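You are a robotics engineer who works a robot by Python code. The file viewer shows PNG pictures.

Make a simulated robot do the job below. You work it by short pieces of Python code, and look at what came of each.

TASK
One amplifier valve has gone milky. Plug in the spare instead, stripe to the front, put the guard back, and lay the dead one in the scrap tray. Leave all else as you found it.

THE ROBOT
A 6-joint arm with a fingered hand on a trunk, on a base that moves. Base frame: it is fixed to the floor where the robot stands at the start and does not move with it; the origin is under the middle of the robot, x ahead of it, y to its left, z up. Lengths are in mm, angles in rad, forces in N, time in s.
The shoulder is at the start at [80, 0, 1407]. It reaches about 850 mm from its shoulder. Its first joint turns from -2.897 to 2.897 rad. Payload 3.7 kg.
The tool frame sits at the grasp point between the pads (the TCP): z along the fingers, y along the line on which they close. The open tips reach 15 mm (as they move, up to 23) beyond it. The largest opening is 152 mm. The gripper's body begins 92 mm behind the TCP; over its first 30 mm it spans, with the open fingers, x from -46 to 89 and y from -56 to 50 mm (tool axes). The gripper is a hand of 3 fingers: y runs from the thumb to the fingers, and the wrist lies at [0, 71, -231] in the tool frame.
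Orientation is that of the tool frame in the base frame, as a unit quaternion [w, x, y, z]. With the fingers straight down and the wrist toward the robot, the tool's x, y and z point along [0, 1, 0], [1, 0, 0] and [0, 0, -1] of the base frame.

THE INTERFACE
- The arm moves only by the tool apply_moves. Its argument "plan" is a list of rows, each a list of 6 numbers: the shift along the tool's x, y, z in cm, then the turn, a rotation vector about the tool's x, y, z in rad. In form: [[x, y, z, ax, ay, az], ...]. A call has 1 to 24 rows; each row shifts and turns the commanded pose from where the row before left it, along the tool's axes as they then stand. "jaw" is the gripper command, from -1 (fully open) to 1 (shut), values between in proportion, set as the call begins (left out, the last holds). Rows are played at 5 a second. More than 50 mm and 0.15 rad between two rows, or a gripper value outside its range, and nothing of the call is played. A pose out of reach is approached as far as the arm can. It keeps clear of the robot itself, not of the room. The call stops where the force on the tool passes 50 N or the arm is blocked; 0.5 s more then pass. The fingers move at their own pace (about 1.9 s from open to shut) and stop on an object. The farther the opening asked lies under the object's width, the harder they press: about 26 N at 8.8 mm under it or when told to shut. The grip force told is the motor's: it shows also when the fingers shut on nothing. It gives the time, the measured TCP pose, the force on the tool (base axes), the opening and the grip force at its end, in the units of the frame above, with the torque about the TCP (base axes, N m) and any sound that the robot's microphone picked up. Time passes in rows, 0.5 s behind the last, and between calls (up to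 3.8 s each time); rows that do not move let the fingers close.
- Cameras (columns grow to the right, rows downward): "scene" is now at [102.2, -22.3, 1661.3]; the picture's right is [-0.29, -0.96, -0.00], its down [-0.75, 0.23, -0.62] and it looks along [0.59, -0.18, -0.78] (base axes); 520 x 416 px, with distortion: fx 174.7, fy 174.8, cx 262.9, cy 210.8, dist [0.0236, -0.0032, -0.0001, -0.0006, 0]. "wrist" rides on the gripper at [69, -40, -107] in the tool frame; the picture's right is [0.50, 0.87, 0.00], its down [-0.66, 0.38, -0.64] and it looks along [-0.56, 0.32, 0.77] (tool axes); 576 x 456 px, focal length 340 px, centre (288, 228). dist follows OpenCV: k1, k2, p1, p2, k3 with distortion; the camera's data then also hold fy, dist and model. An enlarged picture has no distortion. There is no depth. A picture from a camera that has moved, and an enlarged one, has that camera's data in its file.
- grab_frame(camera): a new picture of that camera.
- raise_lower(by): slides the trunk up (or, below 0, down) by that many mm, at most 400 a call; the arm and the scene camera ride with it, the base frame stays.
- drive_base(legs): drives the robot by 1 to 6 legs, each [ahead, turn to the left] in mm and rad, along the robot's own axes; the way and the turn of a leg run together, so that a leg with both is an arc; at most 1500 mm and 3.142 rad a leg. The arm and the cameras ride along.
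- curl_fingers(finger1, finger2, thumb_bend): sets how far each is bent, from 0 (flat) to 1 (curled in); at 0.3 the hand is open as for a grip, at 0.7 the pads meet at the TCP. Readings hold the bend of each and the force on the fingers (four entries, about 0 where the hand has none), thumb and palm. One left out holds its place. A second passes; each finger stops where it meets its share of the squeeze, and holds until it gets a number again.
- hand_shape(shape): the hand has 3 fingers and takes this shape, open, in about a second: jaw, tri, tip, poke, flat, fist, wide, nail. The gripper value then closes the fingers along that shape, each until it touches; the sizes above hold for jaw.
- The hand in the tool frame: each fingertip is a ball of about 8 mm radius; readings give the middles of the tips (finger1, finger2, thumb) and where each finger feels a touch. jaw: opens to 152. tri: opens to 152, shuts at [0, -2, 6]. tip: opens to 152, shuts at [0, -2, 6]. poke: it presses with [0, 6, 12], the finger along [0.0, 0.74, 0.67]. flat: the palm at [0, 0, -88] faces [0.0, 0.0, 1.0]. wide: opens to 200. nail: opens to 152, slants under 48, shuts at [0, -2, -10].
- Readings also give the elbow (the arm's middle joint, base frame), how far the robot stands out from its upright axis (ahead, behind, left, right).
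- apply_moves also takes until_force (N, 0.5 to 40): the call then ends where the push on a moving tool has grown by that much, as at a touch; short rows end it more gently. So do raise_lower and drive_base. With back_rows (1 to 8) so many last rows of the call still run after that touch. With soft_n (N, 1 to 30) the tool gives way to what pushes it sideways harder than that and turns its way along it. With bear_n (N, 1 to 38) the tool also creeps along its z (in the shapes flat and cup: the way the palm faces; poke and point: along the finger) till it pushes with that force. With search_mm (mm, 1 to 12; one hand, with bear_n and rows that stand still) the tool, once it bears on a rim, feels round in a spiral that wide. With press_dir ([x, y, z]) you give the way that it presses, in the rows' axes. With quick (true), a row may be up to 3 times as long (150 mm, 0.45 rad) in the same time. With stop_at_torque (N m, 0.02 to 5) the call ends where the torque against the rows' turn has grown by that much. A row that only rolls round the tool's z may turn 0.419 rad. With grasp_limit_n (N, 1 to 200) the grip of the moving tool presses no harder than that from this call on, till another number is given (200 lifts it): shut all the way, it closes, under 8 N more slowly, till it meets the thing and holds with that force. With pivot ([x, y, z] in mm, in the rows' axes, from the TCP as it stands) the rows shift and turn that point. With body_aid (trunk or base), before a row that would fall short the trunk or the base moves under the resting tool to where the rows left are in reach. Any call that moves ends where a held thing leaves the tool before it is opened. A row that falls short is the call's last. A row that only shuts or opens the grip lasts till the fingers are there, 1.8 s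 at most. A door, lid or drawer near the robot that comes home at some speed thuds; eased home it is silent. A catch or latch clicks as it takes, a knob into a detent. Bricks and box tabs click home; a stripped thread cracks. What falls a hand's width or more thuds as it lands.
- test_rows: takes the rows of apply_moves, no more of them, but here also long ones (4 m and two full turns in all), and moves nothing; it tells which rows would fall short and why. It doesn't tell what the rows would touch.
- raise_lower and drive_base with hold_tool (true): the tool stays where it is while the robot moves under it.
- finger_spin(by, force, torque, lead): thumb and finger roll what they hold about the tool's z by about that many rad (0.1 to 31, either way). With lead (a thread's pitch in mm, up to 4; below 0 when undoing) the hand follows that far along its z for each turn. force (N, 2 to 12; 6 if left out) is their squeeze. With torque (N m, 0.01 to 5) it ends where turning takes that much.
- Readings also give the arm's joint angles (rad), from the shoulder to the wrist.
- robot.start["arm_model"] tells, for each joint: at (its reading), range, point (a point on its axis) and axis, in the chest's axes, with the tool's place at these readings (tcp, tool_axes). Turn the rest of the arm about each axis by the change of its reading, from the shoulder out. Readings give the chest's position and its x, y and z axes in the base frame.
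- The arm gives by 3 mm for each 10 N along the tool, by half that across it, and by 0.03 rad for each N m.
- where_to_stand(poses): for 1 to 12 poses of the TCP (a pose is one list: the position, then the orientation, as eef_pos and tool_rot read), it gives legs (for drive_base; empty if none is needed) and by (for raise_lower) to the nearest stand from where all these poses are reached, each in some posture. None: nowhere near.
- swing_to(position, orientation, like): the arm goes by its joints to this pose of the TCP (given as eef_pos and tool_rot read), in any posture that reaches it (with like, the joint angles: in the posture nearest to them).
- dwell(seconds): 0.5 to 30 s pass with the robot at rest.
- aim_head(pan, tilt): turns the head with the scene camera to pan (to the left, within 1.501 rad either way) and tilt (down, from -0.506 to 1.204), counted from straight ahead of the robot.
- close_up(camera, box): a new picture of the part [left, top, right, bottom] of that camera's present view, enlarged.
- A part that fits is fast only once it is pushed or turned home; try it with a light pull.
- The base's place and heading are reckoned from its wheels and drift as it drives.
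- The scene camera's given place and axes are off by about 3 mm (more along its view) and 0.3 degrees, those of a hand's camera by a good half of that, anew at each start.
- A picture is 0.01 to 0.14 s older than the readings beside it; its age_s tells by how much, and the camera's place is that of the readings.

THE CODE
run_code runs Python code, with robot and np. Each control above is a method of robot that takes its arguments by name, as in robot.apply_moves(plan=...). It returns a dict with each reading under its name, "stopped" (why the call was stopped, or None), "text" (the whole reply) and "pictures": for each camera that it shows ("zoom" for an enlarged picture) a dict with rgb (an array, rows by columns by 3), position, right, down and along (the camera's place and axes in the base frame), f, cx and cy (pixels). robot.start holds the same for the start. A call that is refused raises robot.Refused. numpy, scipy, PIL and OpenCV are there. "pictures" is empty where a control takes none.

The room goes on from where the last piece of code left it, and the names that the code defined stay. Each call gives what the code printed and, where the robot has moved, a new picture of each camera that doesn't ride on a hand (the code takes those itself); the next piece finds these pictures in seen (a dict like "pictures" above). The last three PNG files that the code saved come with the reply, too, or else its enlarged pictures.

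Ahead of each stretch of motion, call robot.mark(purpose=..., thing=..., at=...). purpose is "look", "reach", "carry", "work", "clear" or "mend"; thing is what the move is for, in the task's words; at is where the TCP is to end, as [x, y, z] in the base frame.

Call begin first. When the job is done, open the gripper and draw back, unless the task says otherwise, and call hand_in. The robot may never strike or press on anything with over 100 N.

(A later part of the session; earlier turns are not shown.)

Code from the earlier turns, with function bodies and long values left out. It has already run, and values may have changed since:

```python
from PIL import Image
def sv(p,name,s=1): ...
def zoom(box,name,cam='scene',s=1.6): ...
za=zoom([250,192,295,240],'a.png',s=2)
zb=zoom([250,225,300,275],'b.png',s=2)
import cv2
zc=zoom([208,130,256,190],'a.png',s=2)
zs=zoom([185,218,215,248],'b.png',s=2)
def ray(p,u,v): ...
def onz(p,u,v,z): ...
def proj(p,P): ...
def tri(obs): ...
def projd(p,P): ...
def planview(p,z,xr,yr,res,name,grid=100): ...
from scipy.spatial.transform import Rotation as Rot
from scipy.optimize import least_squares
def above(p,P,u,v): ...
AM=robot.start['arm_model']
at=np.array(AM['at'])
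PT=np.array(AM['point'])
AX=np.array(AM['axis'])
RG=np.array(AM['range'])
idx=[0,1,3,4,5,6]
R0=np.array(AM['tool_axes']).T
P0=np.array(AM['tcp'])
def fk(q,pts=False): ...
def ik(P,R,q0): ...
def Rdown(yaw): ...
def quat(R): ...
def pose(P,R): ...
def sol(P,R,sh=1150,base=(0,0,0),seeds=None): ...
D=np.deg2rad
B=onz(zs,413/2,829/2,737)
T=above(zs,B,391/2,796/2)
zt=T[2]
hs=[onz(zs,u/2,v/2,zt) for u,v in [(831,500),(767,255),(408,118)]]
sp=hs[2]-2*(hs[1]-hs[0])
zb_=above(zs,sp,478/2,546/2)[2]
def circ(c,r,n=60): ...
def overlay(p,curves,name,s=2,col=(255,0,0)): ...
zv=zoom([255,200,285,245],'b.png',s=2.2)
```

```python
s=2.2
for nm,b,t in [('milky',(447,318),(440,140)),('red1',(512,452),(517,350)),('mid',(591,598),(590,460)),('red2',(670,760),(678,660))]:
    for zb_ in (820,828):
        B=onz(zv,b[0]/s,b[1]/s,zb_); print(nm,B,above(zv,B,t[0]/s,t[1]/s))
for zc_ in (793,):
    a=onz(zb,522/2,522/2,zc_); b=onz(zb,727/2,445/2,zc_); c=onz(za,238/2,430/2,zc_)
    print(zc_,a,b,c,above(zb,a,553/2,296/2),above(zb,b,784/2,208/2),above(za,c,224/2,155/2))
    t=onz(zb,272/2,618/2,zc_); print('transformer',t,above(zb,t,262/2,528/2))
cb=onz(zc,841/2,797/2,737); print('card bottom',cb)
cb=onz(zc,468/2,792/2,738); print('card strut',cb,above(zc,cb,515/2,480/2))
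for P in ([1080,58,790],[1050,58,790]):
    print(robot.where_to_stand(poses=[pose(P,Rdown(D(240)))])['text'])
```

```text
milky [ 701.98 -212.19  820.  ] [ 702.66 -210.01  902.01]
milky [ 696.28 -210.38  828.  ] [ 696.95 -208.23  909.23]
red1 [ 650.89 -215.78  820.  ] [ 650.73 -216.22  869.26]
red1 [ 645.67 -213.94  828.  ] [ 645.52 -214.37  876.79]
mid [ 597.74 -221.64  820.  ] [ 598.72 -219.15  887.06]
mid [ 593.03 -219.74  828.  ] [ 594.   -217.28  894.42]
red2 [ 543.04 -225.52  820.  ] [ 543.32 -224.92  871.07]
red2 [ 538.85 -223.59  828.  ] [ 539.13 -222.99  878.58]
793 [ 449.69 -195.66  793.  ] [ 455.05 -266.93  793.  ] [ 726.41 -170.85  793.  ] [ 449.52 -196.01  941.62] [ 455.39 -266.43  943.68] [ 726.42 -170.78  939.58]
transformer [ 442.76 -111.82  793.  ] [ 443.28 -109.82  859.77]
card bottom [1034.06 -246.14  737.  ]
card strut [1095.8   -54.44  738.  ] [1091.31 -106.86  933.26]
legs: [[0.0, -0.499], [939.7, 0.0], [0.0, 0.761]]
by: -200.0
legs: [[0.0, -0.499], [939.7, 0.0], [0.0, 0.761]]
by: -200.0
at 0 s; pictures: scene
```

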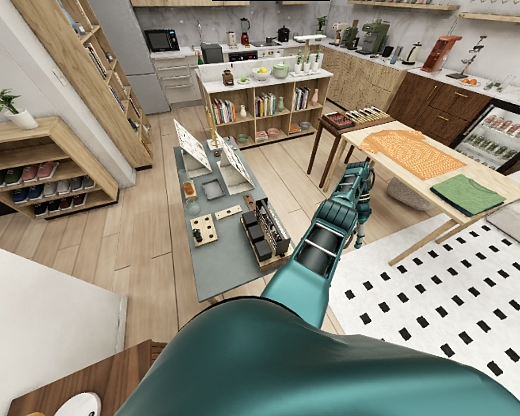

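```python
def sol1(P,R,sh,base,sgn):
    c,s=np.cos(base[2]),np.sin(base[2]); Rb=np.array([[c,-s,0],[s,c,0],[0,0,1]]); o=np.array([base[0],base[1],sh])
    Pl=Rb.T@(np.array(P,float)-o); Rl=Rb.T@R
    q,e=ik(Pl,Rl,[-np.arctan2(Pl[1],Pl[0]-80),0.9,0,1.2,0.5*sgn,-1.5,2.0*sgn])
    return q,e,Rb@fk(q,True)[2][2]+o
def table(items,base,shs):
    print('base',base)
    for nm,P,yaw,sg in items:
        s_=''
        for sh in shs:
            q,e,el=sol1(P,Rdown(D(yaw)),sh,base,sg)
            s_+=('  | %d: '%sh)+(('q4 %.2f q6 %.2f q7 %.2f el %d'%(q[3],q[5],q[6],el[2])) if e<1 else 'no (%d)'%e).ljust(34)
        print(nm.ljust(8),yaw,s_)
pos=[('guard',[590,-219,943],275,1),('guardup',[590,-219,1060],275,1),('gup2',[590,0,1060],275,1),('gset',[590,0,887],275,1),('dead',[697,-210,863],285,1),('deadup',[697,-210,960],285,1),('spare',[692,183,815],262,1),('spareup',[692,183,960],262,1)]
neg=[('guard',[590,-219,943],95,-1),('guardup',[590,-219,1060],95,-1),('gup2',[590,0,1060],95,-1),('gset',[590,0,887],95,-1),('dead',[697,-210,863],85,-1),('deadup',[697,-210,960],85,-1),('spare',[692,183,815],62,-1),('spareup',[692,183,960],62,-1)]
for b in [(75,0,0),(140,-70,0)]:
    table(pos,b,(1200,1300,1400,1478)); table(neg,b,(1200,1300,1400,1478))
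```

```text
base (75, 0, 0)
guard    275   | 1200: no (56)                             | 1300: no (39)                             | 1400: no (9)                              | 1478: no (1)                            
guardup  275   | 1200: no (142)                            | 1300: no (61)                             | 1400: no (41)                             | 1478: no (27)                           
gup2     275   | 1200: no (103)                            | 1300: no (89)                             | 1400: no (55)                             | 1478: no (19)                           
gset     275   | 1200: no (66)                             | 1300: no (21)                             | 1400: q4 1.27 q6 -1.85 q7 1.49 el 1109    | 1478: q4 0.90 q6 -1.60 q7 1.28 el 1195  
dead     285   | 1200: no (17)                             | 1300: no (33)                             | 1400: no (59)                             | 1478: no (88)                           
deadup   285   | 1200: no (12)                             | 1300: no (17)                             | 1400: no (34)                             | 1478: no (53)                           
spare    262   | 1200: q4 1.03 q6 -1.59 q7 2.03 el 1000    | 1300: q4 0.62 q6 -1.28 q7 1.78 el 1104    | 1400: no (28)                             | 1478: no (66)                           
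spareup  262   | 1200: q4 1.20 q6 -1.87 q7 2.26 el 1056    | 1300: q4 1.12 q6 -1.69 q7 2.11 el 1112    | 1400: q4 0.86 q6 -1.44 q7 1.92 el 1195    | 1478: no (2)                            
base (75, 0, 0)
guard    95   | 1200: no (7)                              | 1300: q4 1.61 q6 -1.83 q7 -2.30 el 1041   | 1400: q4 1.41 q6 -1.58 q7 -2.11 el 1118   | 1478: q4 1.14 q6 -1.35 q7 -1.94 el 1192 
guardup  95   | 1200: no (47)                             | 1300: no (14)                             | 1400: q4 1.64 q6 -1.87 q7 -2.33 el 1147   | 1478: q4 1.51 q6 -1.69 q7 -2.18 el 1202 
gup2     95   | 1200: no (90)                             | 1300: no (73)                             | 1400: no (36)                             | 1478: q4 1.60 q6 -2.00 q7 -1.87 el 1192 
gset     95   | 1200: no (48)                             | 1300: no (1)                              | 1400: q4 1.34 q6 -1.76 q7 -1.64 el 1102   | 1478: q4 1.00 q6 -1.52 q7 -1.43 el 1185 
dead     85   | 1200: q4 0.89 q6 -1.71 q7 -1.90 el 1045   | 1300: q4 0.49 q6 -1.41 q7 -1.65 el 1146   | 1400: no (25)                             | 1478: no (57)                           
deadup   85   | 1200: q4 0.99 q6 -1.88 q7 -2.05 el 1085   | 1300: q4 0.88 q6 -1.71 q7 -1.89 el 1144   | 1400: q4 0.47 q6 -1.40 q7 -1.64 el 1249   | 1478: no (19)                           
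spare    62   | 1200: no (20)                             | 1300: no (41)                             | 1400: no (72)                             | 1478: no (105)                          
spareup  62   | 1200: no (18)                             | 1300: no (14)                             | 1400: no (30)                             | 1478: no (50)                           
base (140, -70, 0)
guard    275   | 1200: no (137)                            | 1300: no (104)                            | 1400: no (54)                             | 1478: no (6)                            
guardup  275   | 1200: no (136)                            | 1300: no (139)                            | 1400: no (111)                            | 1478: no (75)                           
gup2     275   | 1200: no (95)                             | 1300: no (87)                             | 1400: no (53)                             | 1478: no (16)                           
gset     275   | 1200: no (64)                             | 1300: no (19)                             | 1400: q4 1.62 q6 -1.85 q7 1.69 el 1076    | 1478: q4 1.32 q6 -1.62 q7 1.50 el 1154  
dead     285   | 1200: no (35)                             | 1300: no (12)                             | 1400: no (7)                              | 1478: no (36)                           
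deadup   285   | 1200: no (52)                             | 1300: no (35)                             | 1400: no (10)                             | 1478: no (1)                            
spare    262   | 1200: q4 1.33 q6 -1.62 q7 2.24 el 961     | 1300: q4 1.05 q6 -1.35 q7 2.05 el 1048    | 1400: no (2)                              | 1478: no (41)                           
spareup  262   | 1200: q4 1.47 q6 -1.92 q7 2.46 el 1022    | 1300: q4 1.40 q6 -1.73 q7 2.32 el 1075    | 1400: q4 1.20 q6 -1.48 q7 2.15 el 1150    | 1478: q4 0.90 q6 -1.24 q7 1.97 el 1228  
base (140, -70, 0)
guard    95   | 1200: no (50)                             | 1300: no (4)                              | 1400: q4 1.79 q6 -1.77 q7 -2.11 el 1080   | 1478: q4 1.56 q6 -1.55 q7 -1.94 el 1152 
guardup  95   | 1200: no (80)                             | 1300: no (56)                             | 1400: no (13)                             | 1478: q4 1.88 q6 -1.87 q7 -2.20 el 1164 
gup2     95   | 1200: no (106)                            | 1300: no (105)                            | 1400: no (74)                             | 1478: no (39)                           
gset     95   | 1200: no (85)                             | 1300: no (41)                             | 1400: q4 1.56 q6 -1.96 q7 -1.53 el 1081   | 1478: q4 1.26 q6 -1.73 q7 -1.33 el 1160 
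dead     85   | 1200: q4 1.46 q6 -2.00 q7 -2.04 el 970    | 1300: q4 1.26 q6 -1.78 q7 -1.82 el 1044   | 1400: q4 0.88 q6 -1.49 q7 -1.57 el 1144   | 1478: no (10)                           
deadup   85   | 1200: no (37)                             | 1300: q4 1.45 q6 -1.99 q7 -2.03 el 1069   | 1400: q4 1.26 q6 -1.77 q7 -1.82 el 1143   | 1478: q4 0.98 q6 -1.55 q7 -1.63 el 1219 
spare    62   | 1200: no (5)                              | 1300: no (26)                             | 1400: no (57)                             | 1478: no (89)                           
spareup  62   | 1200: no (49)                             | 1300: q4 0.03 q6 -2.01 q7 -0.58 el 1267   | 1400: no (15)                             | 1478: no (35)
at 0 s; pictures: none, as the robot has not moved
```

```python
g=[('guard',[590,-219,943],95,-1),('guardup',[590,-219,1035],95,-1),('gmid',[610,-130,1035],97,-1),('gup2',[625,-45,1035],99,-1),('gdn',[625,-10,980],100,-1),('gset',[625,-10,887],100,-1),('gabove',[625,-10,950],100,-1)]
table(g,(65,0,0),(1407,1440,1470))
v=[('dead',[697,-210,863],85,-1),('deadup',[697,-210,960],85,-1),('dead',[697,-210,863],88,-1),('park',[765,122,815],170,-1),('park',[698,116,815],150,-1),('spare',[692,183,852],128,-1),('spareup',[692,183,1000],128,-1),('sock',[697,-210,900],150,-1),('sockup',[697,-210,1000],150,-1)]
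table(v,(65,0,0),(1150,1200,1250))
```

```text
base (65, 0, 0)
guard    95   | 1407: q4 1.34 q6 -1.55 q7 -2.08 el 1130   | 1440: q4 1.23 q6 -1.45 q7 -2.01 el 1160   | 1470: q4 1.12 q6 -1.36 q7 -1.94 el 1191 
guardup  95   | 1407: q4 1.54 q6 -1.78 q7 -2.25 el 1149   | 1440: q4 1.48 q6 -1.70 q7 -2.19 el 1173   | 1470: q4 1.42 q6 -1.63 q7 -2.13 el 1197 
gmid     97   | 1407: q4 1.56 q6 -1.87 q7 -2.15 el 1147   | 1440: q4 1.50 q6 -1.80 q7 -2.08 el 1171   | 1470: q4 1.43 q6 -1.72 q7 -2.02 el 1195 
gup2     99   | 1407: q4 1.51 q6 -1.94 q7 -2.03 el 1153   | 1440: q4 1.45 q6 -1.86 q7 -1.96 el 1177   | 1470: q4 1.38 q6 -1.79 q7 -1.90 el 1201 
gdn      100   | 1407: q4 1.39 q6 -1.84 q7 -1.87 el 1141   | 1440: q4 1.30 q6 -1.76 q7 -1.80 el 1169   | 1470: q4 1.21 q6 -1.68 q7 -1.73 el 1197 
gset     100   | 1407: q4 1.09 q6 -1.59 q7 -1.65 el 1134   | 1440: q4 0.93 q6 -1.49 q7 -1.56 el 1170   | 1470: q4 0.73 q6 -1.37 q7 -1.46 el 1210 
gabove   100   | 1407: q4 1.31 q6 -1.77 q7 -1.80 el 1136   | 1440: q4 1.21 q6 -1.68 q7 -1.73 el 1167   | 1470: q4 1.09 q6 -1.59 q7 -1.65 el 1197 
base (65, 0, 0)
dead     85   | 1150: q4 0.86 q6 -1.77 q7 -1.94 el 1026   | 1200: q4 0.78 q6 -1.67 q7 -1.86 el 1060   | 1250: q4 0.62 q6 -1.53 q7 -1.75 el 1106 
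deadup   85   | 1150: q4 0.88 q6 -1.90 q7 -2.06 el 1079   | 1200: q4 0.89 q6 -1.84 q7 -2.01 el 1098   | 1250: q4 0.86 q6 -1.77 q7 -1.94 el 1125 
dead     88   | 1150: q4 0.90 q6 -1.75 q7 -2.00 el 1020   | 1200: q4 0.82 q6 -1.65 q7 -1.91 el 1054   | 1250: q4 0.68 q6 -1.52 q7 -1.81 el 1098 
park     170   | 1150: q4 0.89 q6 -1.25 q7 -2.73 el 996    | 1200: q4 0.76 q6 -1.10 q7 -2.68 el 1038   | 1250: q4 0.49 q6 -0.88 q7 -2.59 el 1098 
park     150   | 1150: q4 1.30 q6 -1.59 q7 -2.46 el 940    | 1200: q4 1.21 q6 -1.47 q7 -2.40 el 975    | 1250: q4 1.09 q6 -1.33 q7 -2.32 el 1017 
spare    128   | 1150: q4 1.03 q6 -1.79 q7 -2.03 el 997    | 1200: q4 0.95 q6 -1.69 q7 -1.95 el 1030   | 1250: q4 0.82 q6 -1.56 q7 -1.85 el 1071 
spareup  128   | 1150: q4 1.01 q6 -1.98 q7 -2.21 el 1084   | 1200: q4 1.05 q6 -1.93 q7 -2.17 el 1099   | 1250: q4 1.06 q6 -1.87 q7 -2.10 el 1119 
sock     150   | 1150: q4 1.32 q6 -1.60 q7 -3.00 el 984    | 1200: q4 1.29 q6 -1.49 q7 -2.99 el 1010   | 1250: q4 1.23 q6 -1.36 q7 -2.98 el 1041 
sockup   150   | 1150: no (4)                              | 1200: no (3)                              | 1250: q4 1.32 q6 -1.60 q7 -3.00 el 1084
at 0 s; pictures: none, as the robot has not moved
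```

```python
robot.mark(purpose='reach',thing='guard',at=[453,-462,1059])
r=robot.drive_base(legs=[[70,0]])
print(r['text'])
last=r
```

```text
time: 1.7
eef_pos: [453.8, -460.0, 1059.5]
tool_rot: [0.0, 0.707, 0.707, -0.001]
contact_force: [-0.3, 0.1, 0.1]
torque: [-0.01, -0.03, 0.02]
width: 151.8
grip_force: 0.0
shape: jaw
bend: [0.3, 0.3, 0.3]
finger forces: [0.0, 0.0, 0.0, 0.0, 0.0, 0.1]
fingertips: [[73.0, 41.4, 6.5], [-73.8, 42.1, 5.4], [0.3, -84.0, 5.8]]
joint angles: [0.887, 1.204, 0.0, 0.391, -0.583, -2.011, -1.028]
elbow: [361.6, -255.8, 1320.0]
trunk travel left (down, up): [-768.0, 72.0]
robot x, y, heading: [65.8, 3.0, 0.002]
stands out: [516.0, 268.0, 304.0, 546.0]
chest position: [69.3, -1.7, 1407.3]
chest axes: [[1.0, 0.0006, 0.0], [-0.0006, 1.0, 0.0004], [0.0, -0.0004, 1.0]]
head pan, tilt: [-0.297, 0.901]
at 2 s; pictures: scene
```

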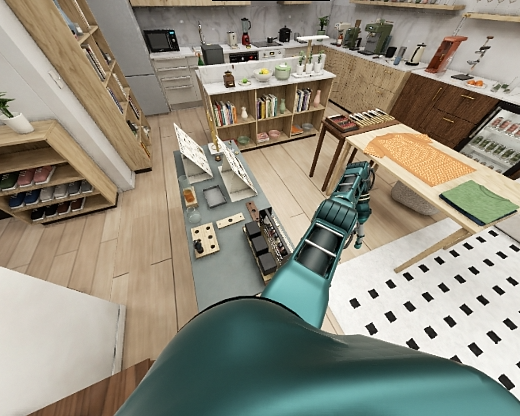

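```python
def zoom_at(P,half,name,cam='scene',s=2):
    p=robot.grab_frame(camera=cam)['pictures'][cam]
    u,v=projd(p,np.array([P],float)); u,v=float(u[0]),float(v[0]); H,W=p['rgb'].shape[:2]
    hh=half*H/W
    u=min(max(u,half),W-half); v=min(max(v,hh),H-hh)
    return zoom([int(u-half),int(v-hh),int(u+half),int(v+hh)],name,cam,s)
y1=zoom_at([700,-210,870],28,'a.png')
y2=zoom_at([470,-215,850],32,'b.png')
print(y1['position'],y1['f'],y2['f'])
```

```text
[ 171.7  -22.5 1661.3] 1623.2 1410.4
at 2 s; pictures: a.png, b.png
```

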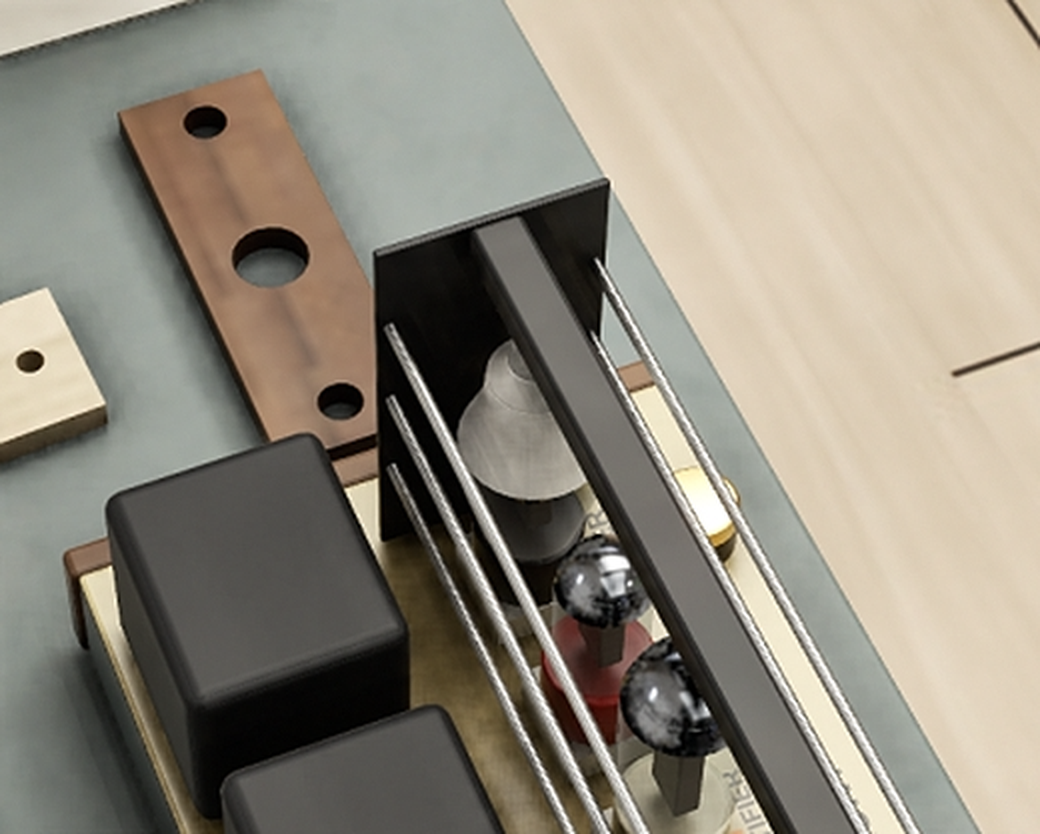

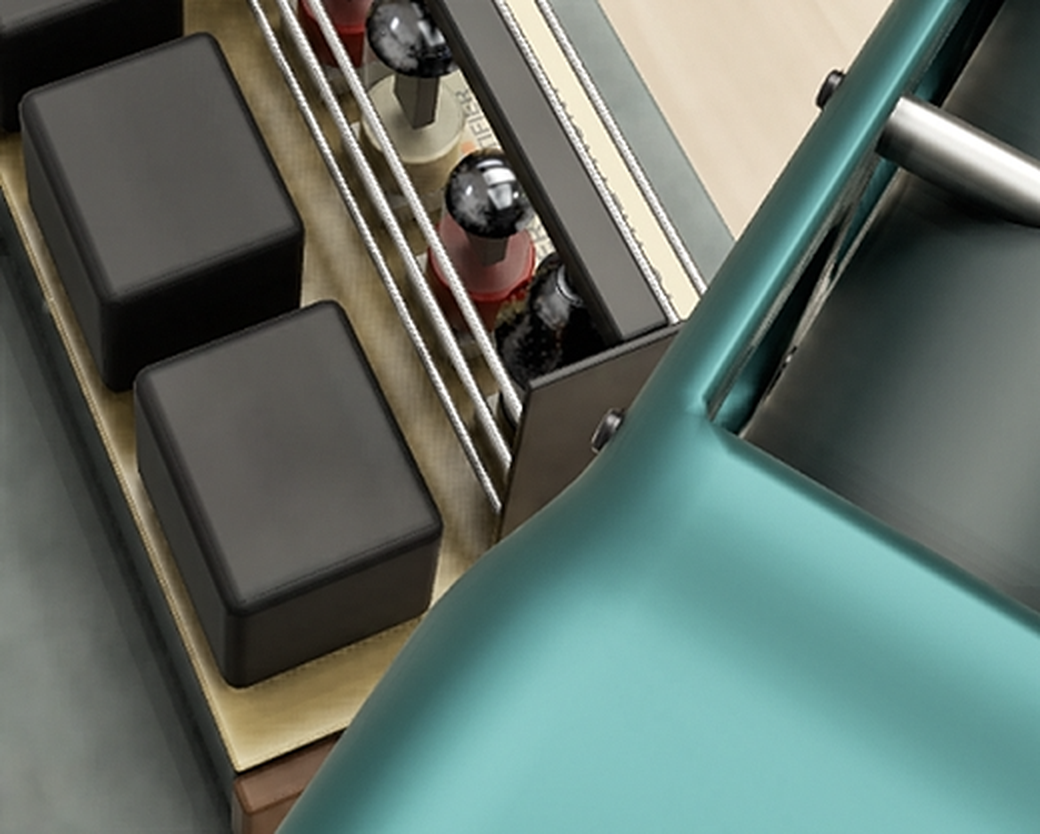

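```python
from scipy.spatial.transform import Slerp
def cur(r=None):
    r=r or last
    w_,x,y,z=r['tool_rot']; return np.array(r['eef_pos'],float),Rot.from_quat([x,y,z,w_]).as_matrix()
def path(P0_,R0_,wps,step=30,astep=0.11,smooth=25,ease=True):
    Ps=[np.array(P0_,float)]+[np.array(w_[0],float) for w_ in wps]; Rs=[R0_]+[w_[1] for w_ in wps]
    # dense polyline, in units of rows
    L=[0]
    for i in range(1,len(Ps)):
        a=np.linalg.norm(Rot.from_matrix(Rs[i-1].T@Rs[i]).as_rotvec())
        L.append(L[-1]+max(np.linalg.norm(Ps[i]-Ps[i-1])/step,a/astep,1e-3))
    L=np.array(L); sl=Slerp(L,Rot.from_matrix(np.array(Rs))); Ps=np.array(Ps)
    n=int(np.ceil(L[-1]))+(2 if ease and L[-1]>2 else 0)
    wgt=np.ones(n)
    if ease and n>4: wgt[0]=0.45; wgt[-1]=0.3; wgt[-2]=0.65; wgt[1]=0.85
    t=np.cumsum(wgt)/wgt.sum()*L[-1]
    out=[]
    for ti in t:
        h=min(smooth/step,ti,L[-1]-ti); tt=np.clip(np.linspace(ti-h,ti+h,9),0,L[-1])
        P=np.array([np.interp(tt,L,Ps[:,k]).mean() for k in range(3)])
        out.append((P,sl(min(ti,L[-1])).as_matrix()))
    return out
def torows(P,R,pp):
    rows=[]
    for P1,R1 in pp:
        rows.append([float(v) for v in np.r_[R.T@(P1-P)/10,Rot.from_matrix(R.T@R1).as_rotvec()]]); P,R=P1,R1
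    return rows
def plan(wps,**k):
    P,R=cur(); return torows(P,R,path(P,R,wps,**k))
def show(r):
    P,R=cur(r); print('t',r['time'],'stop',r['stopped'],'P',P,'yaw %.1f'%(np.degrees(np.arctan2(R[1,1],R[0,1]))%360),'z',R[:,2].round(3).tolist())
    print(' F',r['contact_force'],'T',r['torque'],'w',r['width'],'grip',r['grip_force'],'ff',r['finger forces']); print(' tips',r['fingertips'],'q',r['joint angles'],'chest',r['chest position'])
    ex=[l for l in r['text'].split('\n') if l.split(':')[0] not in ('time','eef_pos','tool_rot','contact_force','torque','width','grip_force','shape','bend','finger forces','fingertips','joint angles','elbow','trunk travel left (down, up)','robot x, y, heading','stands out','chest position','chest axes','head pan, tilt')]
    if ex: print(' ',ex)
def run(rows,**k):
    global last
    last=robot.apply_moves(plan=rows,**k); show(last); return last
def jaw(op): return float(np.clip(1-2*op/152,-1,1))
wps=[([520,-390,1050],Rdown(D(50))),([589,-219,1035],Rdown(D(95.2)))]
rows=plan(wps,step=35,astep=0.125); print(len(rows)); print(robot.test_rows(plan=rows)['text'])
```

```text
16
would fall short: row 2 (row 2: joint 5 at its end (1 is at the shoulder); short by 11.0 mm and 0.105 rad; another posture of the arm reaches the last pose; with body_aid the robot looks for a place from which the rows are in reach)
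fingertips at the last pose, as now bent (base frame): [[513.0, -184.0, 1029.0], [658.0, -170.0, 1029.0], [597.0, -303.0, 1029.0]]
at 2 s; pictures: scene
```

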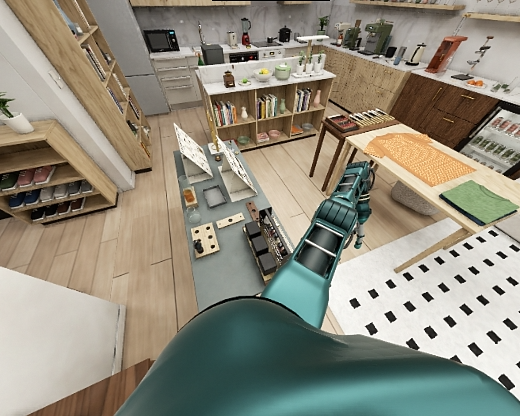

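```python
def chest(r=None):
    r=r or last
    return np.array(r['chest position'],float),np.array(r['chest axes'],float).T
def ikw(P,R,q0=None,r=None):
    o,Rb=chest(r); return ik(Rb.T@(np.array(P,float)-o),Rb.T@R,q0 if q0 is not None else (r or last)['joint angles'])
def fkw(q,r=None):
    o,Rb=chest(r); p,R=fk(q); return Rb@p+o,Rb@R
def check(pp,verbose=True,q0=None):
    q=np.array(q0 if q0 is not None else last['joint angles']); o,Rb=chest()
    for P,R in pp:
        q,e=ikw(P,R,q)
        if verbose: print(P.round(),q,round(e,1),(Rb@fk(q,True)[2][2]+o).round())
    return q
q0=np.array(last['joint angles']); q1,e=ikw([589,-219,1035],Rdown(D(95.2)),[0.3,0.8,0,1.4,-0.6,-1.7,-2.2]); print(q1,e)
P,R=cur()
wps=[fkw(q0+(q1-q0)*t) for t in np.linspace(0.1,1,10)]
wps[-1]=(np.array([589,-219,1035.]),Rdown(D(95.2)))
pp=path(P,R,wps,step=35,astep=0.125)
for p_,r_ in pp: print(p_.round(),r_[:,2])
rows=torows(P,R,pp); print(robot.test_rows(plan=rows)['text'])
```

```text
[ 0.33  0.6   0.    1.57 -0.65 -1.79 -2.26] 6.942384679521274e-13
[ 464. -455. 1057.] [ 0.01  0.   -1.  ]
[ 482. -444. 1052.] [ 0.03  0.02 -1.  ]
[ 502. -430. 1048.] [ 0.05  0.03 -1.  ]
[ 520. -415. 1044.] [ 0.07  0.05 -1.  ]
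[ 536. -398. 1041.] [ 0.08  0.06 -1.  ]
[ 550. -381. 1038.] [ 0.08  0.07 -0.99]
[ 562. -363. 1035.] [ 0.08  0.08 -0.99]
[ 572. -345. 1034.] [ 0.08  0.09 -0.99]
[ 580. -326. 1032.] [ 0.07  0.09 -0.99]
[ 586. -307. 1031.] [ 0.06  0.09 -0.99]
[ 590. -288. 1031.] [ 0.05  0.08 -1.  ]
[ 592. -270. 1031.] [ 0.03  0.07 -1.  ]
[ 592. -252. 1032.] [ 0.02  0.05 -1.  ]
[ 591. -235. 1033.] [ 0.01  0.03 -1.  ]
[ 590. -224. 1034.] [ 0.    0.01 -1.  ]
[ 589. -219. 1035.] [ 0.  0. -1.]
every row is in reach
fingertips at the last pose, as now bent (base frame): [[512.0, -184.0, 1029.0], [658.0, -170.0, 1029.0], [597.0, -302.0, 1029.0]]
at 2 s; pictures: scene
```

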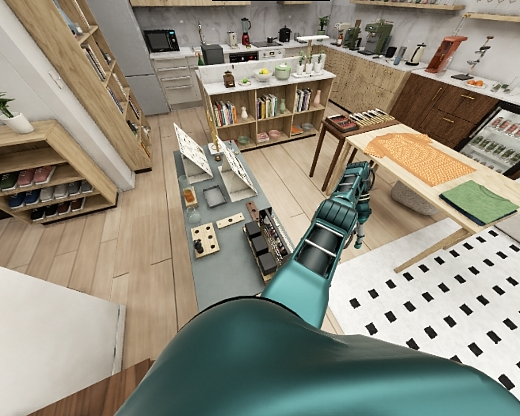

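```python
robot.mark(purpose='reach',thing='guard',at=[589,-219,945])
run(rows,jaw=jaw(72))
def wrist(name,s=1.8):
    p=robot.grab_frame(camera='wrist')['pictures']['wrist']; sv(p,name,s); return p
w1=wrist('a.png'); print({k:v for k,v in w1.items() if k!='rgb'})
y3=zoom_at([590,-210,900],50,'b.png')
```

```text
t 5.3 stop None P [ 588.4 -217.1 1037. ] yaw 95.4 z [0.006, 0.004, -1.0]
 F [-0.2, -0.4, -0.6] T [0.01, 0.01, 0.0] w 71.2 grip 0.0 ff [0.0, 0.0, 0.1, 0.0, 0.0, 0.0]
 tips [[37.5, 22.0, 6.4], [-38.3, 21.6, 6.1], [-0.3, -44.3, 6.2]] q [0.33, 0.602, 0.0, 1.576, -0.639, -1.792, -2.26] chest [69.2, -1.3, 1407.3]
  ["joints allow a turn about the tool's z of: [0.349, -0.873]"]
{'position': array([ 524.4, -263.6, 1142.9]), 'right': array([-0.58,  0.82, -0.  ]), 'down': array([0.62, 0.44, 0.65]), 'along': array([ 0.53,  0.37, -0.76]), 'f': 340.4, 'cx': 288.0, 'cy': 228.0, 'age_s': 0.036}
at 5 s; pictures: scene, a.png, b.png
```

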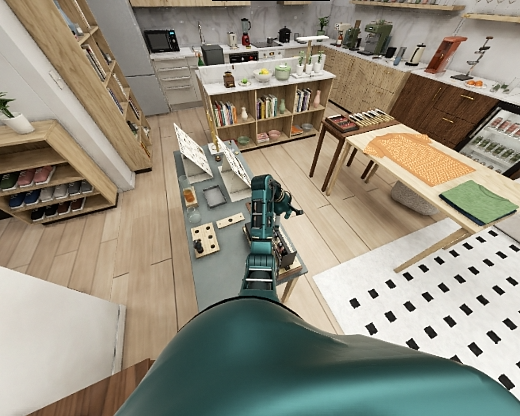

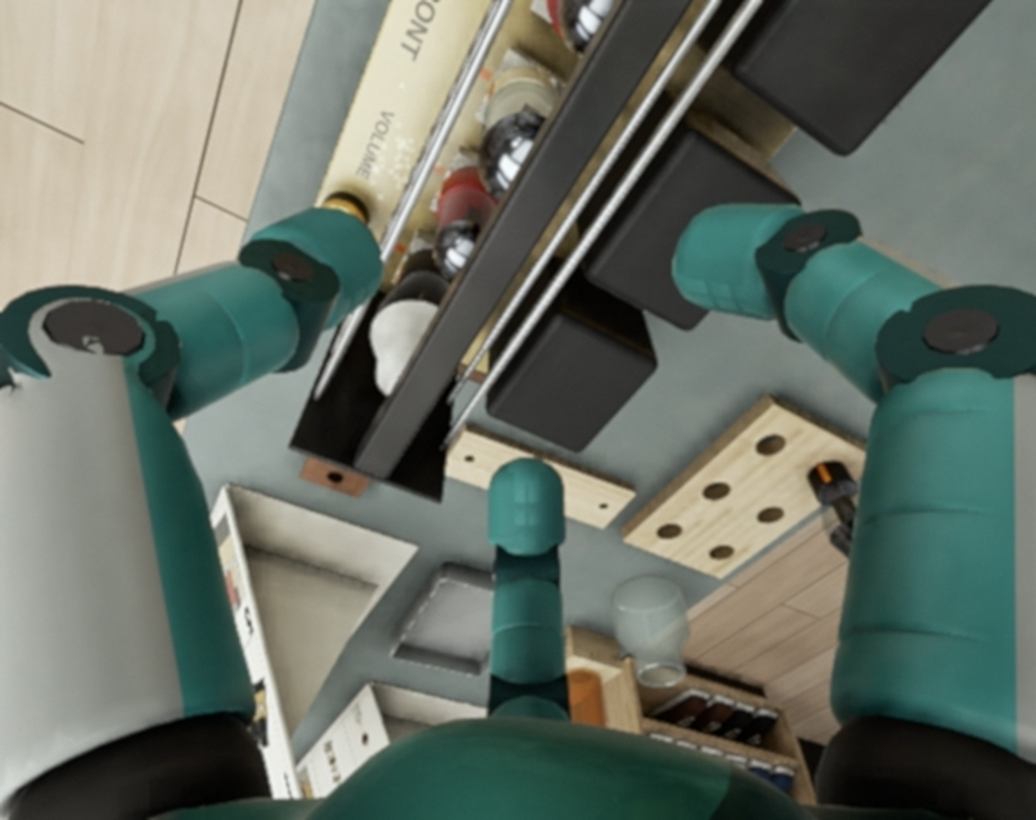

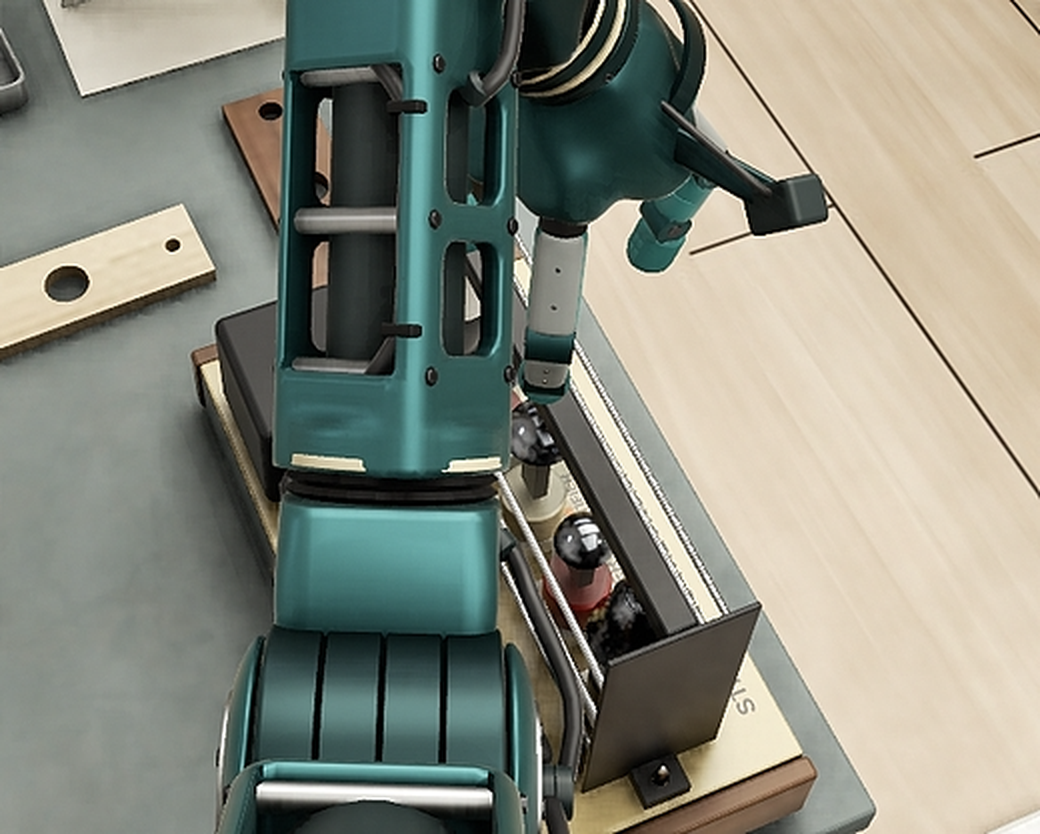

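```python
w1a=zoom([140,150,300,290],'a.png','wrist',2)
w1b=zoom([340,205,490,330],'b.png','wrist',2)
w1c=zoom([190,0,390,160],'c.png','wrist',2)
```

```text
at 5 s; pictures: a.png, b.png, c.png
```

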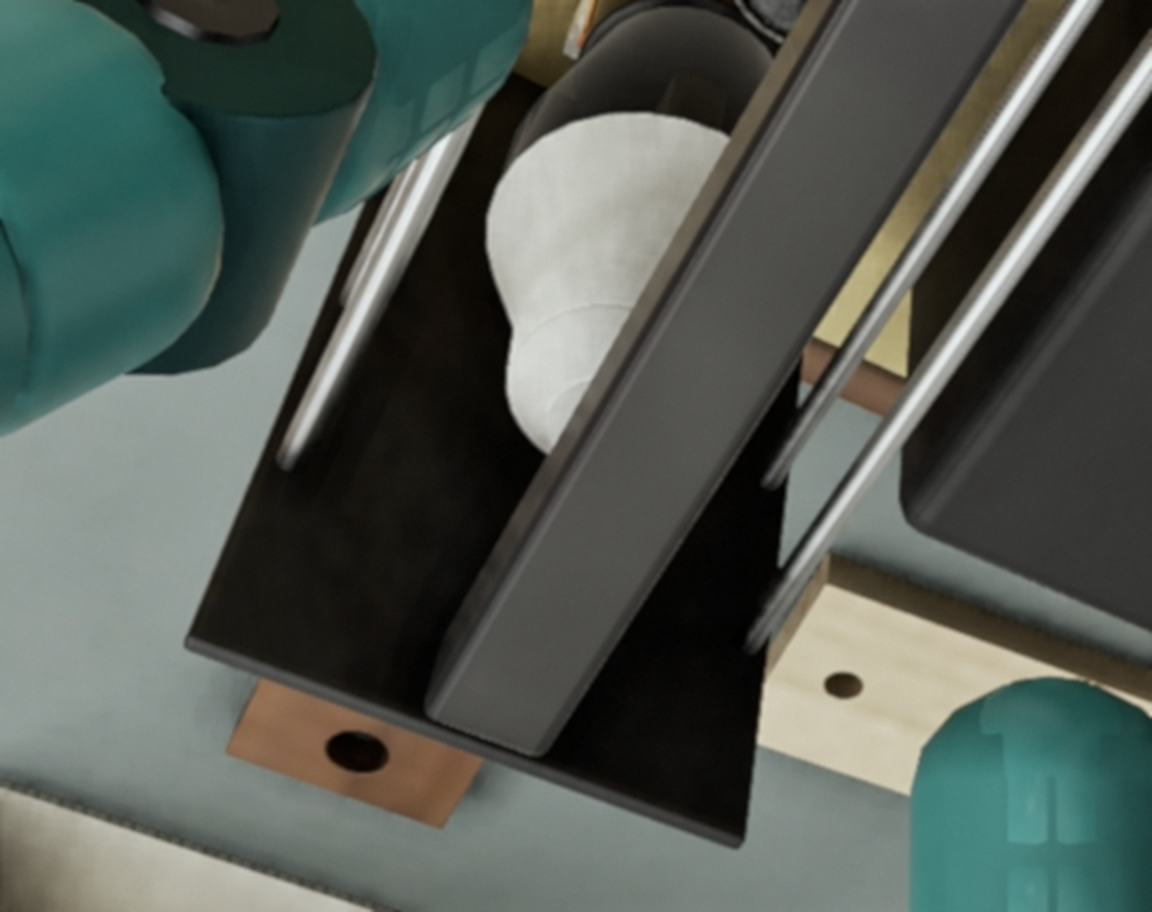

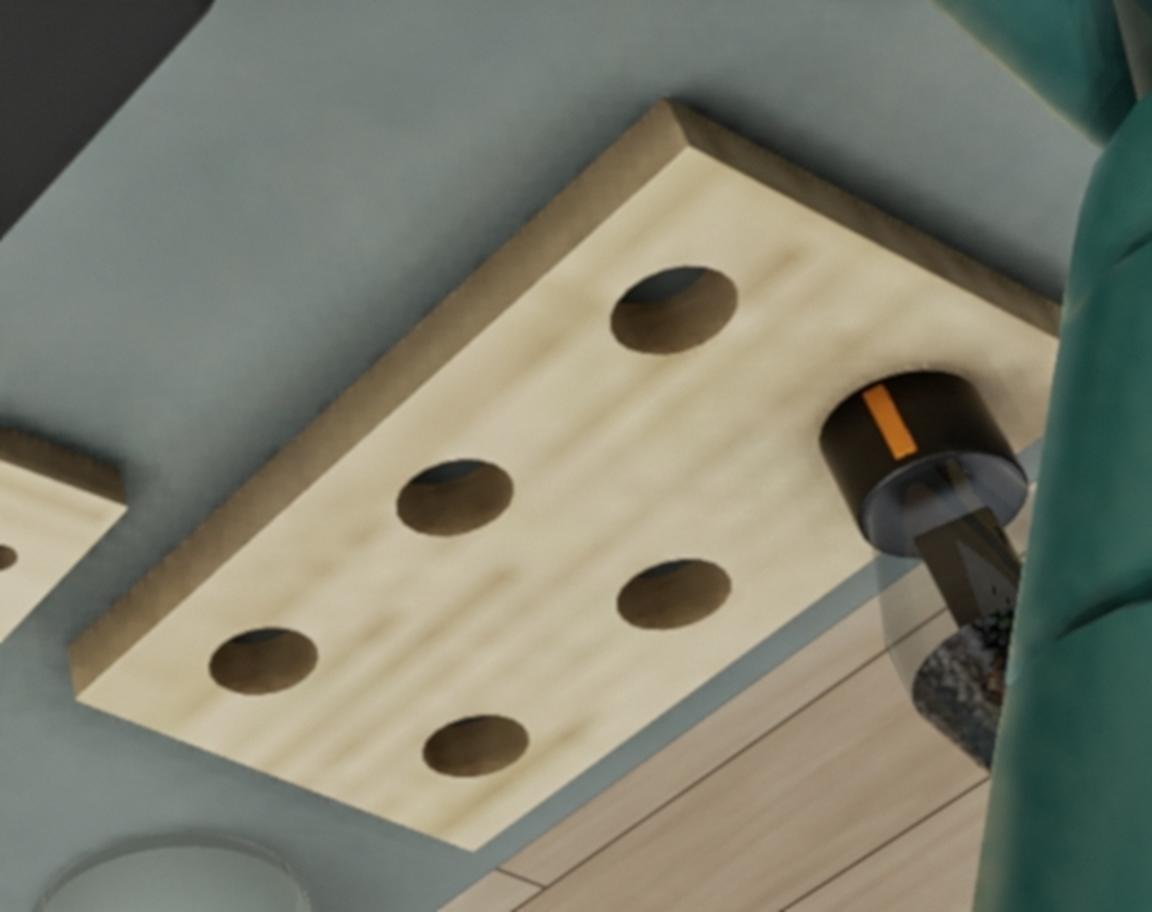

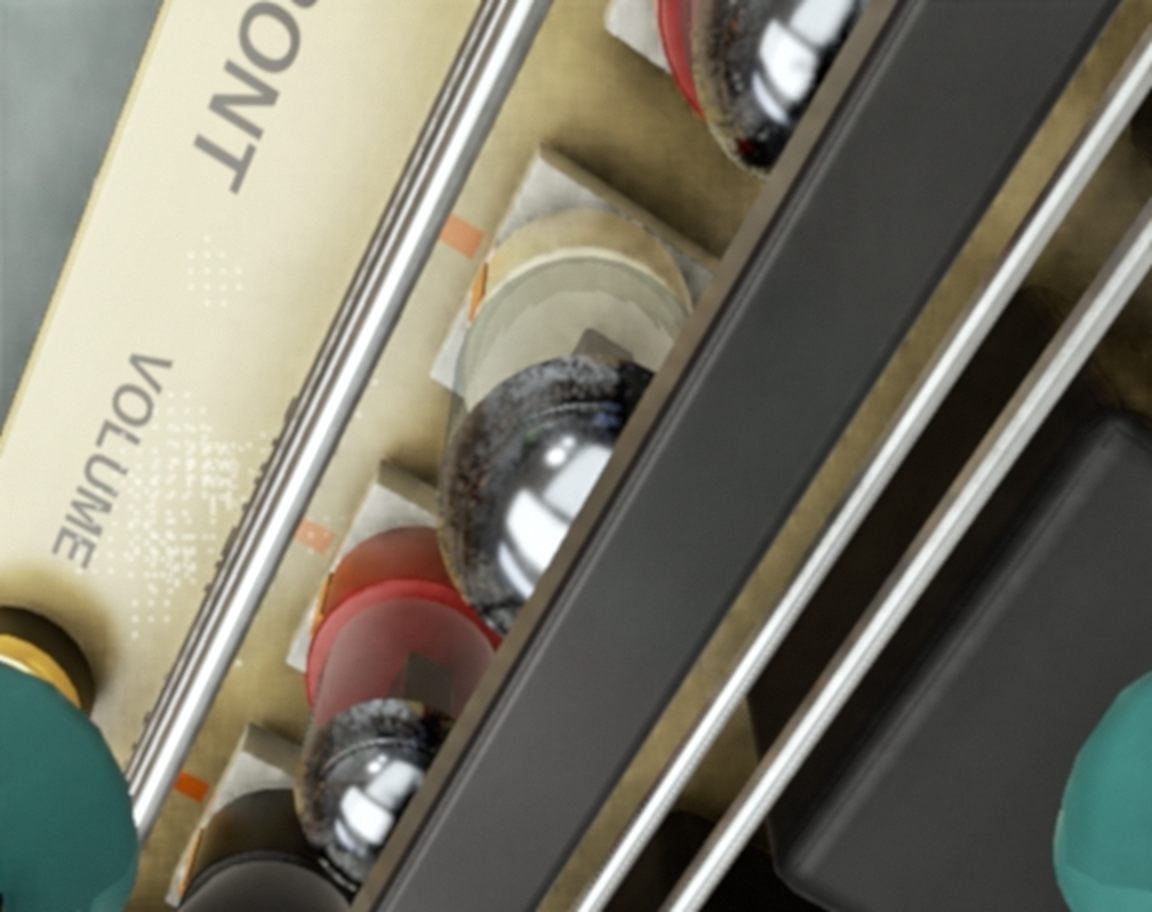

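```python
def T(*obs,s=2):
    P,res=tri([(p,(u+0.5)/s-0.5,(v+0.5)/s-0.5) for p,u,v in obs]); print(P,[r_.tolist() for r_ in res]); return P
def Z(p,u,v,z,s=2): return onz(p,(u+0.5)/s-0.5,(v+0.5)/s-0.5,z)
gf=T((w1a,186,647),(y1,607,179)); gb=T((w1a,742,847),(y1,375,251))
T((w1a,358,751),(y1,205,122))
T((w1a,843,685),(y1,30,360))
hA=T((w1b,674,309),(zs,831,500)); hB=T((w1b,455,497),(zs,767,255)); hF=T((w1b,476,745),(zs,408,118))
T((w1b,689,147),(zs,1011,586)); T((w1b,668,98),(zs,1022,620))
print('rod ends'); T((w1a,285,465),(y1,598,260)); T((w1a,752,648),(y1,390,327)); T((w1a,768,486),(y1,392,398))
print('bar ends'); T((w1a,428,715),(y1,521,216)); T((w1a,543,757),(y1,473,231))
print('scene stereo'); T((za,433,92),(y1,607,179)); T((za,85,75),(y1,205,122))
```

```text
[ 718.78 -238.34  960.81] [[13.1, -9.5], [1.6, -5.9]]
[ 715.5  -168.66  957.59] [[8.7, -9.6], [0.4, -5.7]]
[ 935.76 -165.9   769.99] [[6.8, -5.6], [1.2, -5.5]]
[852.07 -81.07 766.19] [[4.9, -6.5], [-0.3, -5.6]]
[690.71 114.54 768.69] [[2.6, -7.0], [-2.9, -6.7]]
[756.47 120.32 769.12] [[2.9, -6.9], [-2.3, -7.3]]
[816.29 192.28 769.18] [[2.9, -6.0], [-1.7, -7.1]]
[659.57  81.59 768.77] [[2.9, -8.6], [-3.9, -7.5]]
[659.56  82.14 753.79] [[2.3, -7.4], [-3.4, -6.4]]
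rod ends
[ 717.78 -236.09  926.84] [[11.4, -10.9], [0.6, -6.6]]
[ 713.8  -171.68  924.37] [[8.3, -10.7], [-0.2, -6.3]]
[ 715.51 -171.87  887.93] [[7.4, -11.1], [-0.9, -6.6]]
bar ends
[ 714.43 -211.18  959.33] [[11.3, -10.3], [1.0, -6.1]]
[ 713.73 -196.79  958.69] [[10.5, -10.4], [0.7, -6.1]]
scene stereo
[ 717.72 -237.08  957.15] [[0.3, -0.1], [-0.2, 0.1]]
[ 931.45 -163.93  769.31] [[0.0, -0.0], [0.1, 0.0]]
at 5 s; pictures: none, as the robot has not moved
```

```python
nb=Z(y3,610,662,958); nf=Z(y3,761,602,958); fb=Z(y1,375,251,958); ff=Z(y1,607,179,958)
print(nb,nf,fb,ff); 
bias=(gf+gb)/2-(fb+ff)/2; print('bias',bias)
print('wrist only',Z(w1a,186,647,958),Z(w1a,742,847,958))
# bar edges in wrist picture
e=[Z(w1c,905,0,958),Z(w1c,385,911,958),Z(w1c,1115,0,958),Z(w1c,525,911,958),Z(w1a,432,715,958),Z(w1a,543,757,958)]
print(np.array(e))
d=(fb+ff-nb-nf)/2; print(np.linalg.norm(d),np.degrees(np.arctan2(d[1],d[0])),(fb+ff+nb+nf)/4)
print(np.degrees(np.arctan2(*(e[4]-e[0])[1::-1])),np.degrees(np.arctan2(*(e[5]-e[2])[1::-1])))
```

```text
[ 442.78 -192.34  958.  ] [ 449.11 -262.08  958.  ] [ 711.35 -167.24  958.  ] [ 717.09 -236.95  958.  ]
bias [ 2.92 -1.4   1.2 ]
wrist only [ 726.4  -239.27  958.  ] [ 719.46 -168.79  958.  ]
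[[ 526.51 -229.08  958.  ]
 [ 619.85 -219.91  958.  ]
 [ 516.85 -215.41  958.  ]
 [ 611.2  -207.67  958.  ]
 [ 720.25 -211.08  958.  ]
 [ 719.14 -196.92  958.  ]]
269.44935606471574 5.348620870590991 [ 580.08 -214.65  958.  ]
5.305857174884951 5.223182521408909
at 5 s; pictures: none, as the robot has not moved
```

```python
Gp=np.array([585.0,-211.1,957]); GR=Rdown(D(95.3))
run(plan([(Gp+[0,0,35],GR),(Gp,GR)],step=22))
w2=wrist('a.png'); y4=zoom_at(Gp,25,'b.png')
```

```text
t 6.8 stop None P [ 584.4 -213.5  954.2] yaw 95.4 z [-0.006, -0.0, -1.0]
 F [0.6, -0.1, 1.1] T [0.01, -0.01, -0.02] w 70.9 grip 0.2 ff [0.0, 0.0, 0.0, 0.0, 0.0, 0.0]
 tips [[37.5, 22.0, 6.4], [-38.3, 21.6, 6.1], [-0.3, -44.3, 6.2]] q [0.323, 0.506, 0.0, 1.422, -0.632, -1.602, -2.115] chest [69.3, -1.3, 1407.3]
  ["joints allow a turn about the tool's z of: [0.873, -0.873]"]
at 7 s; pictures: scene, a.png, b.png
```

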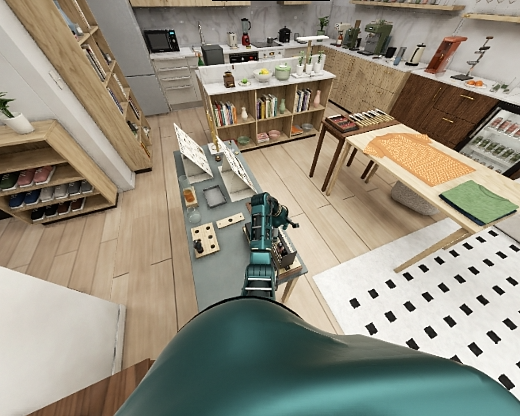

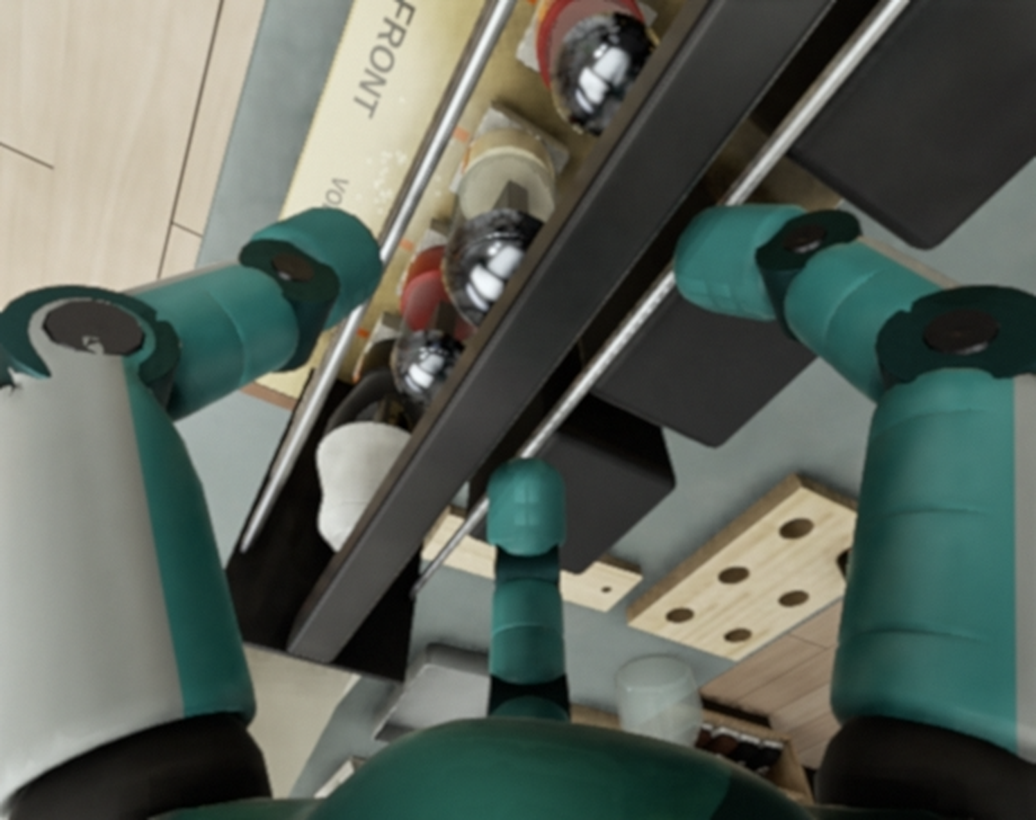

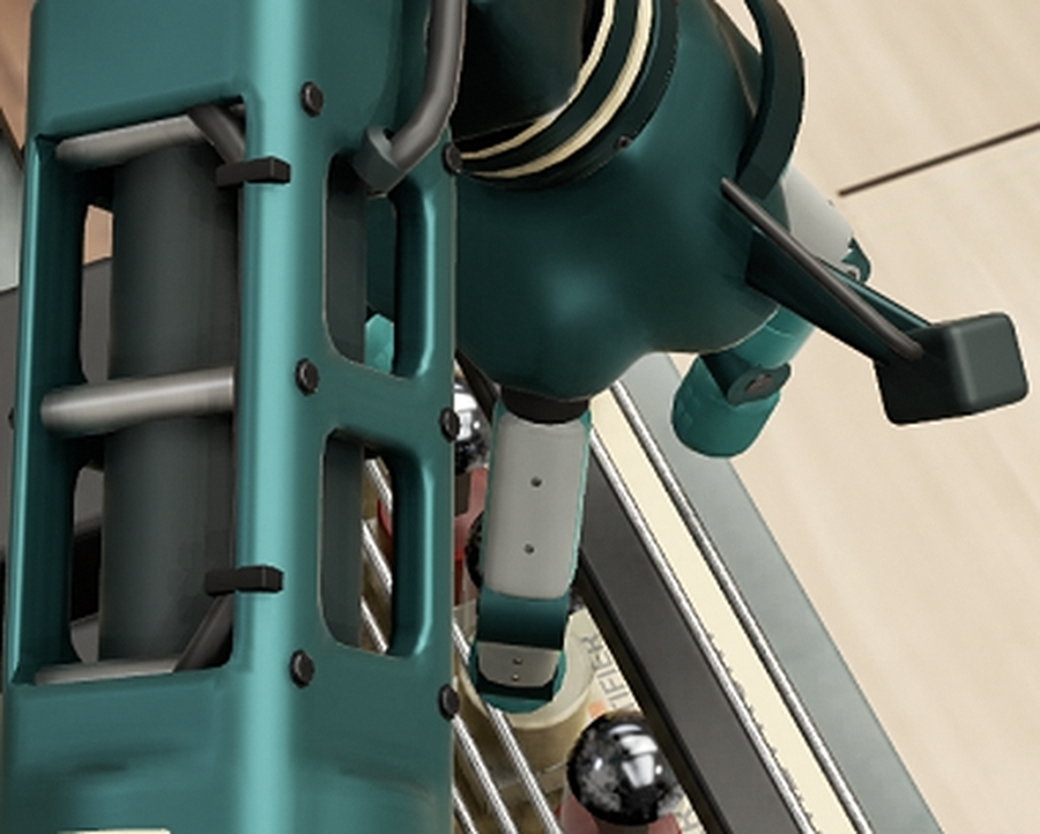

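```python
r=robot.grab_frame(camera='wrist'); print(r.keys()); print(r['text'])
w2a=zoom([120,270,250,390],'a.png','wrist',2)
w2c=zoom([190,0,470,230],'b.png','wrist',2)
print(w2a['position'],w1a['position'])
```

```text
dict_keys(['stopped', 'text', 'taken', 'pictures'])
taken
[ 521.2 -259.3 1062.4] [ 524.4 -263.6 1142.9]
at 7 s; pictures: a.png, b.png
```

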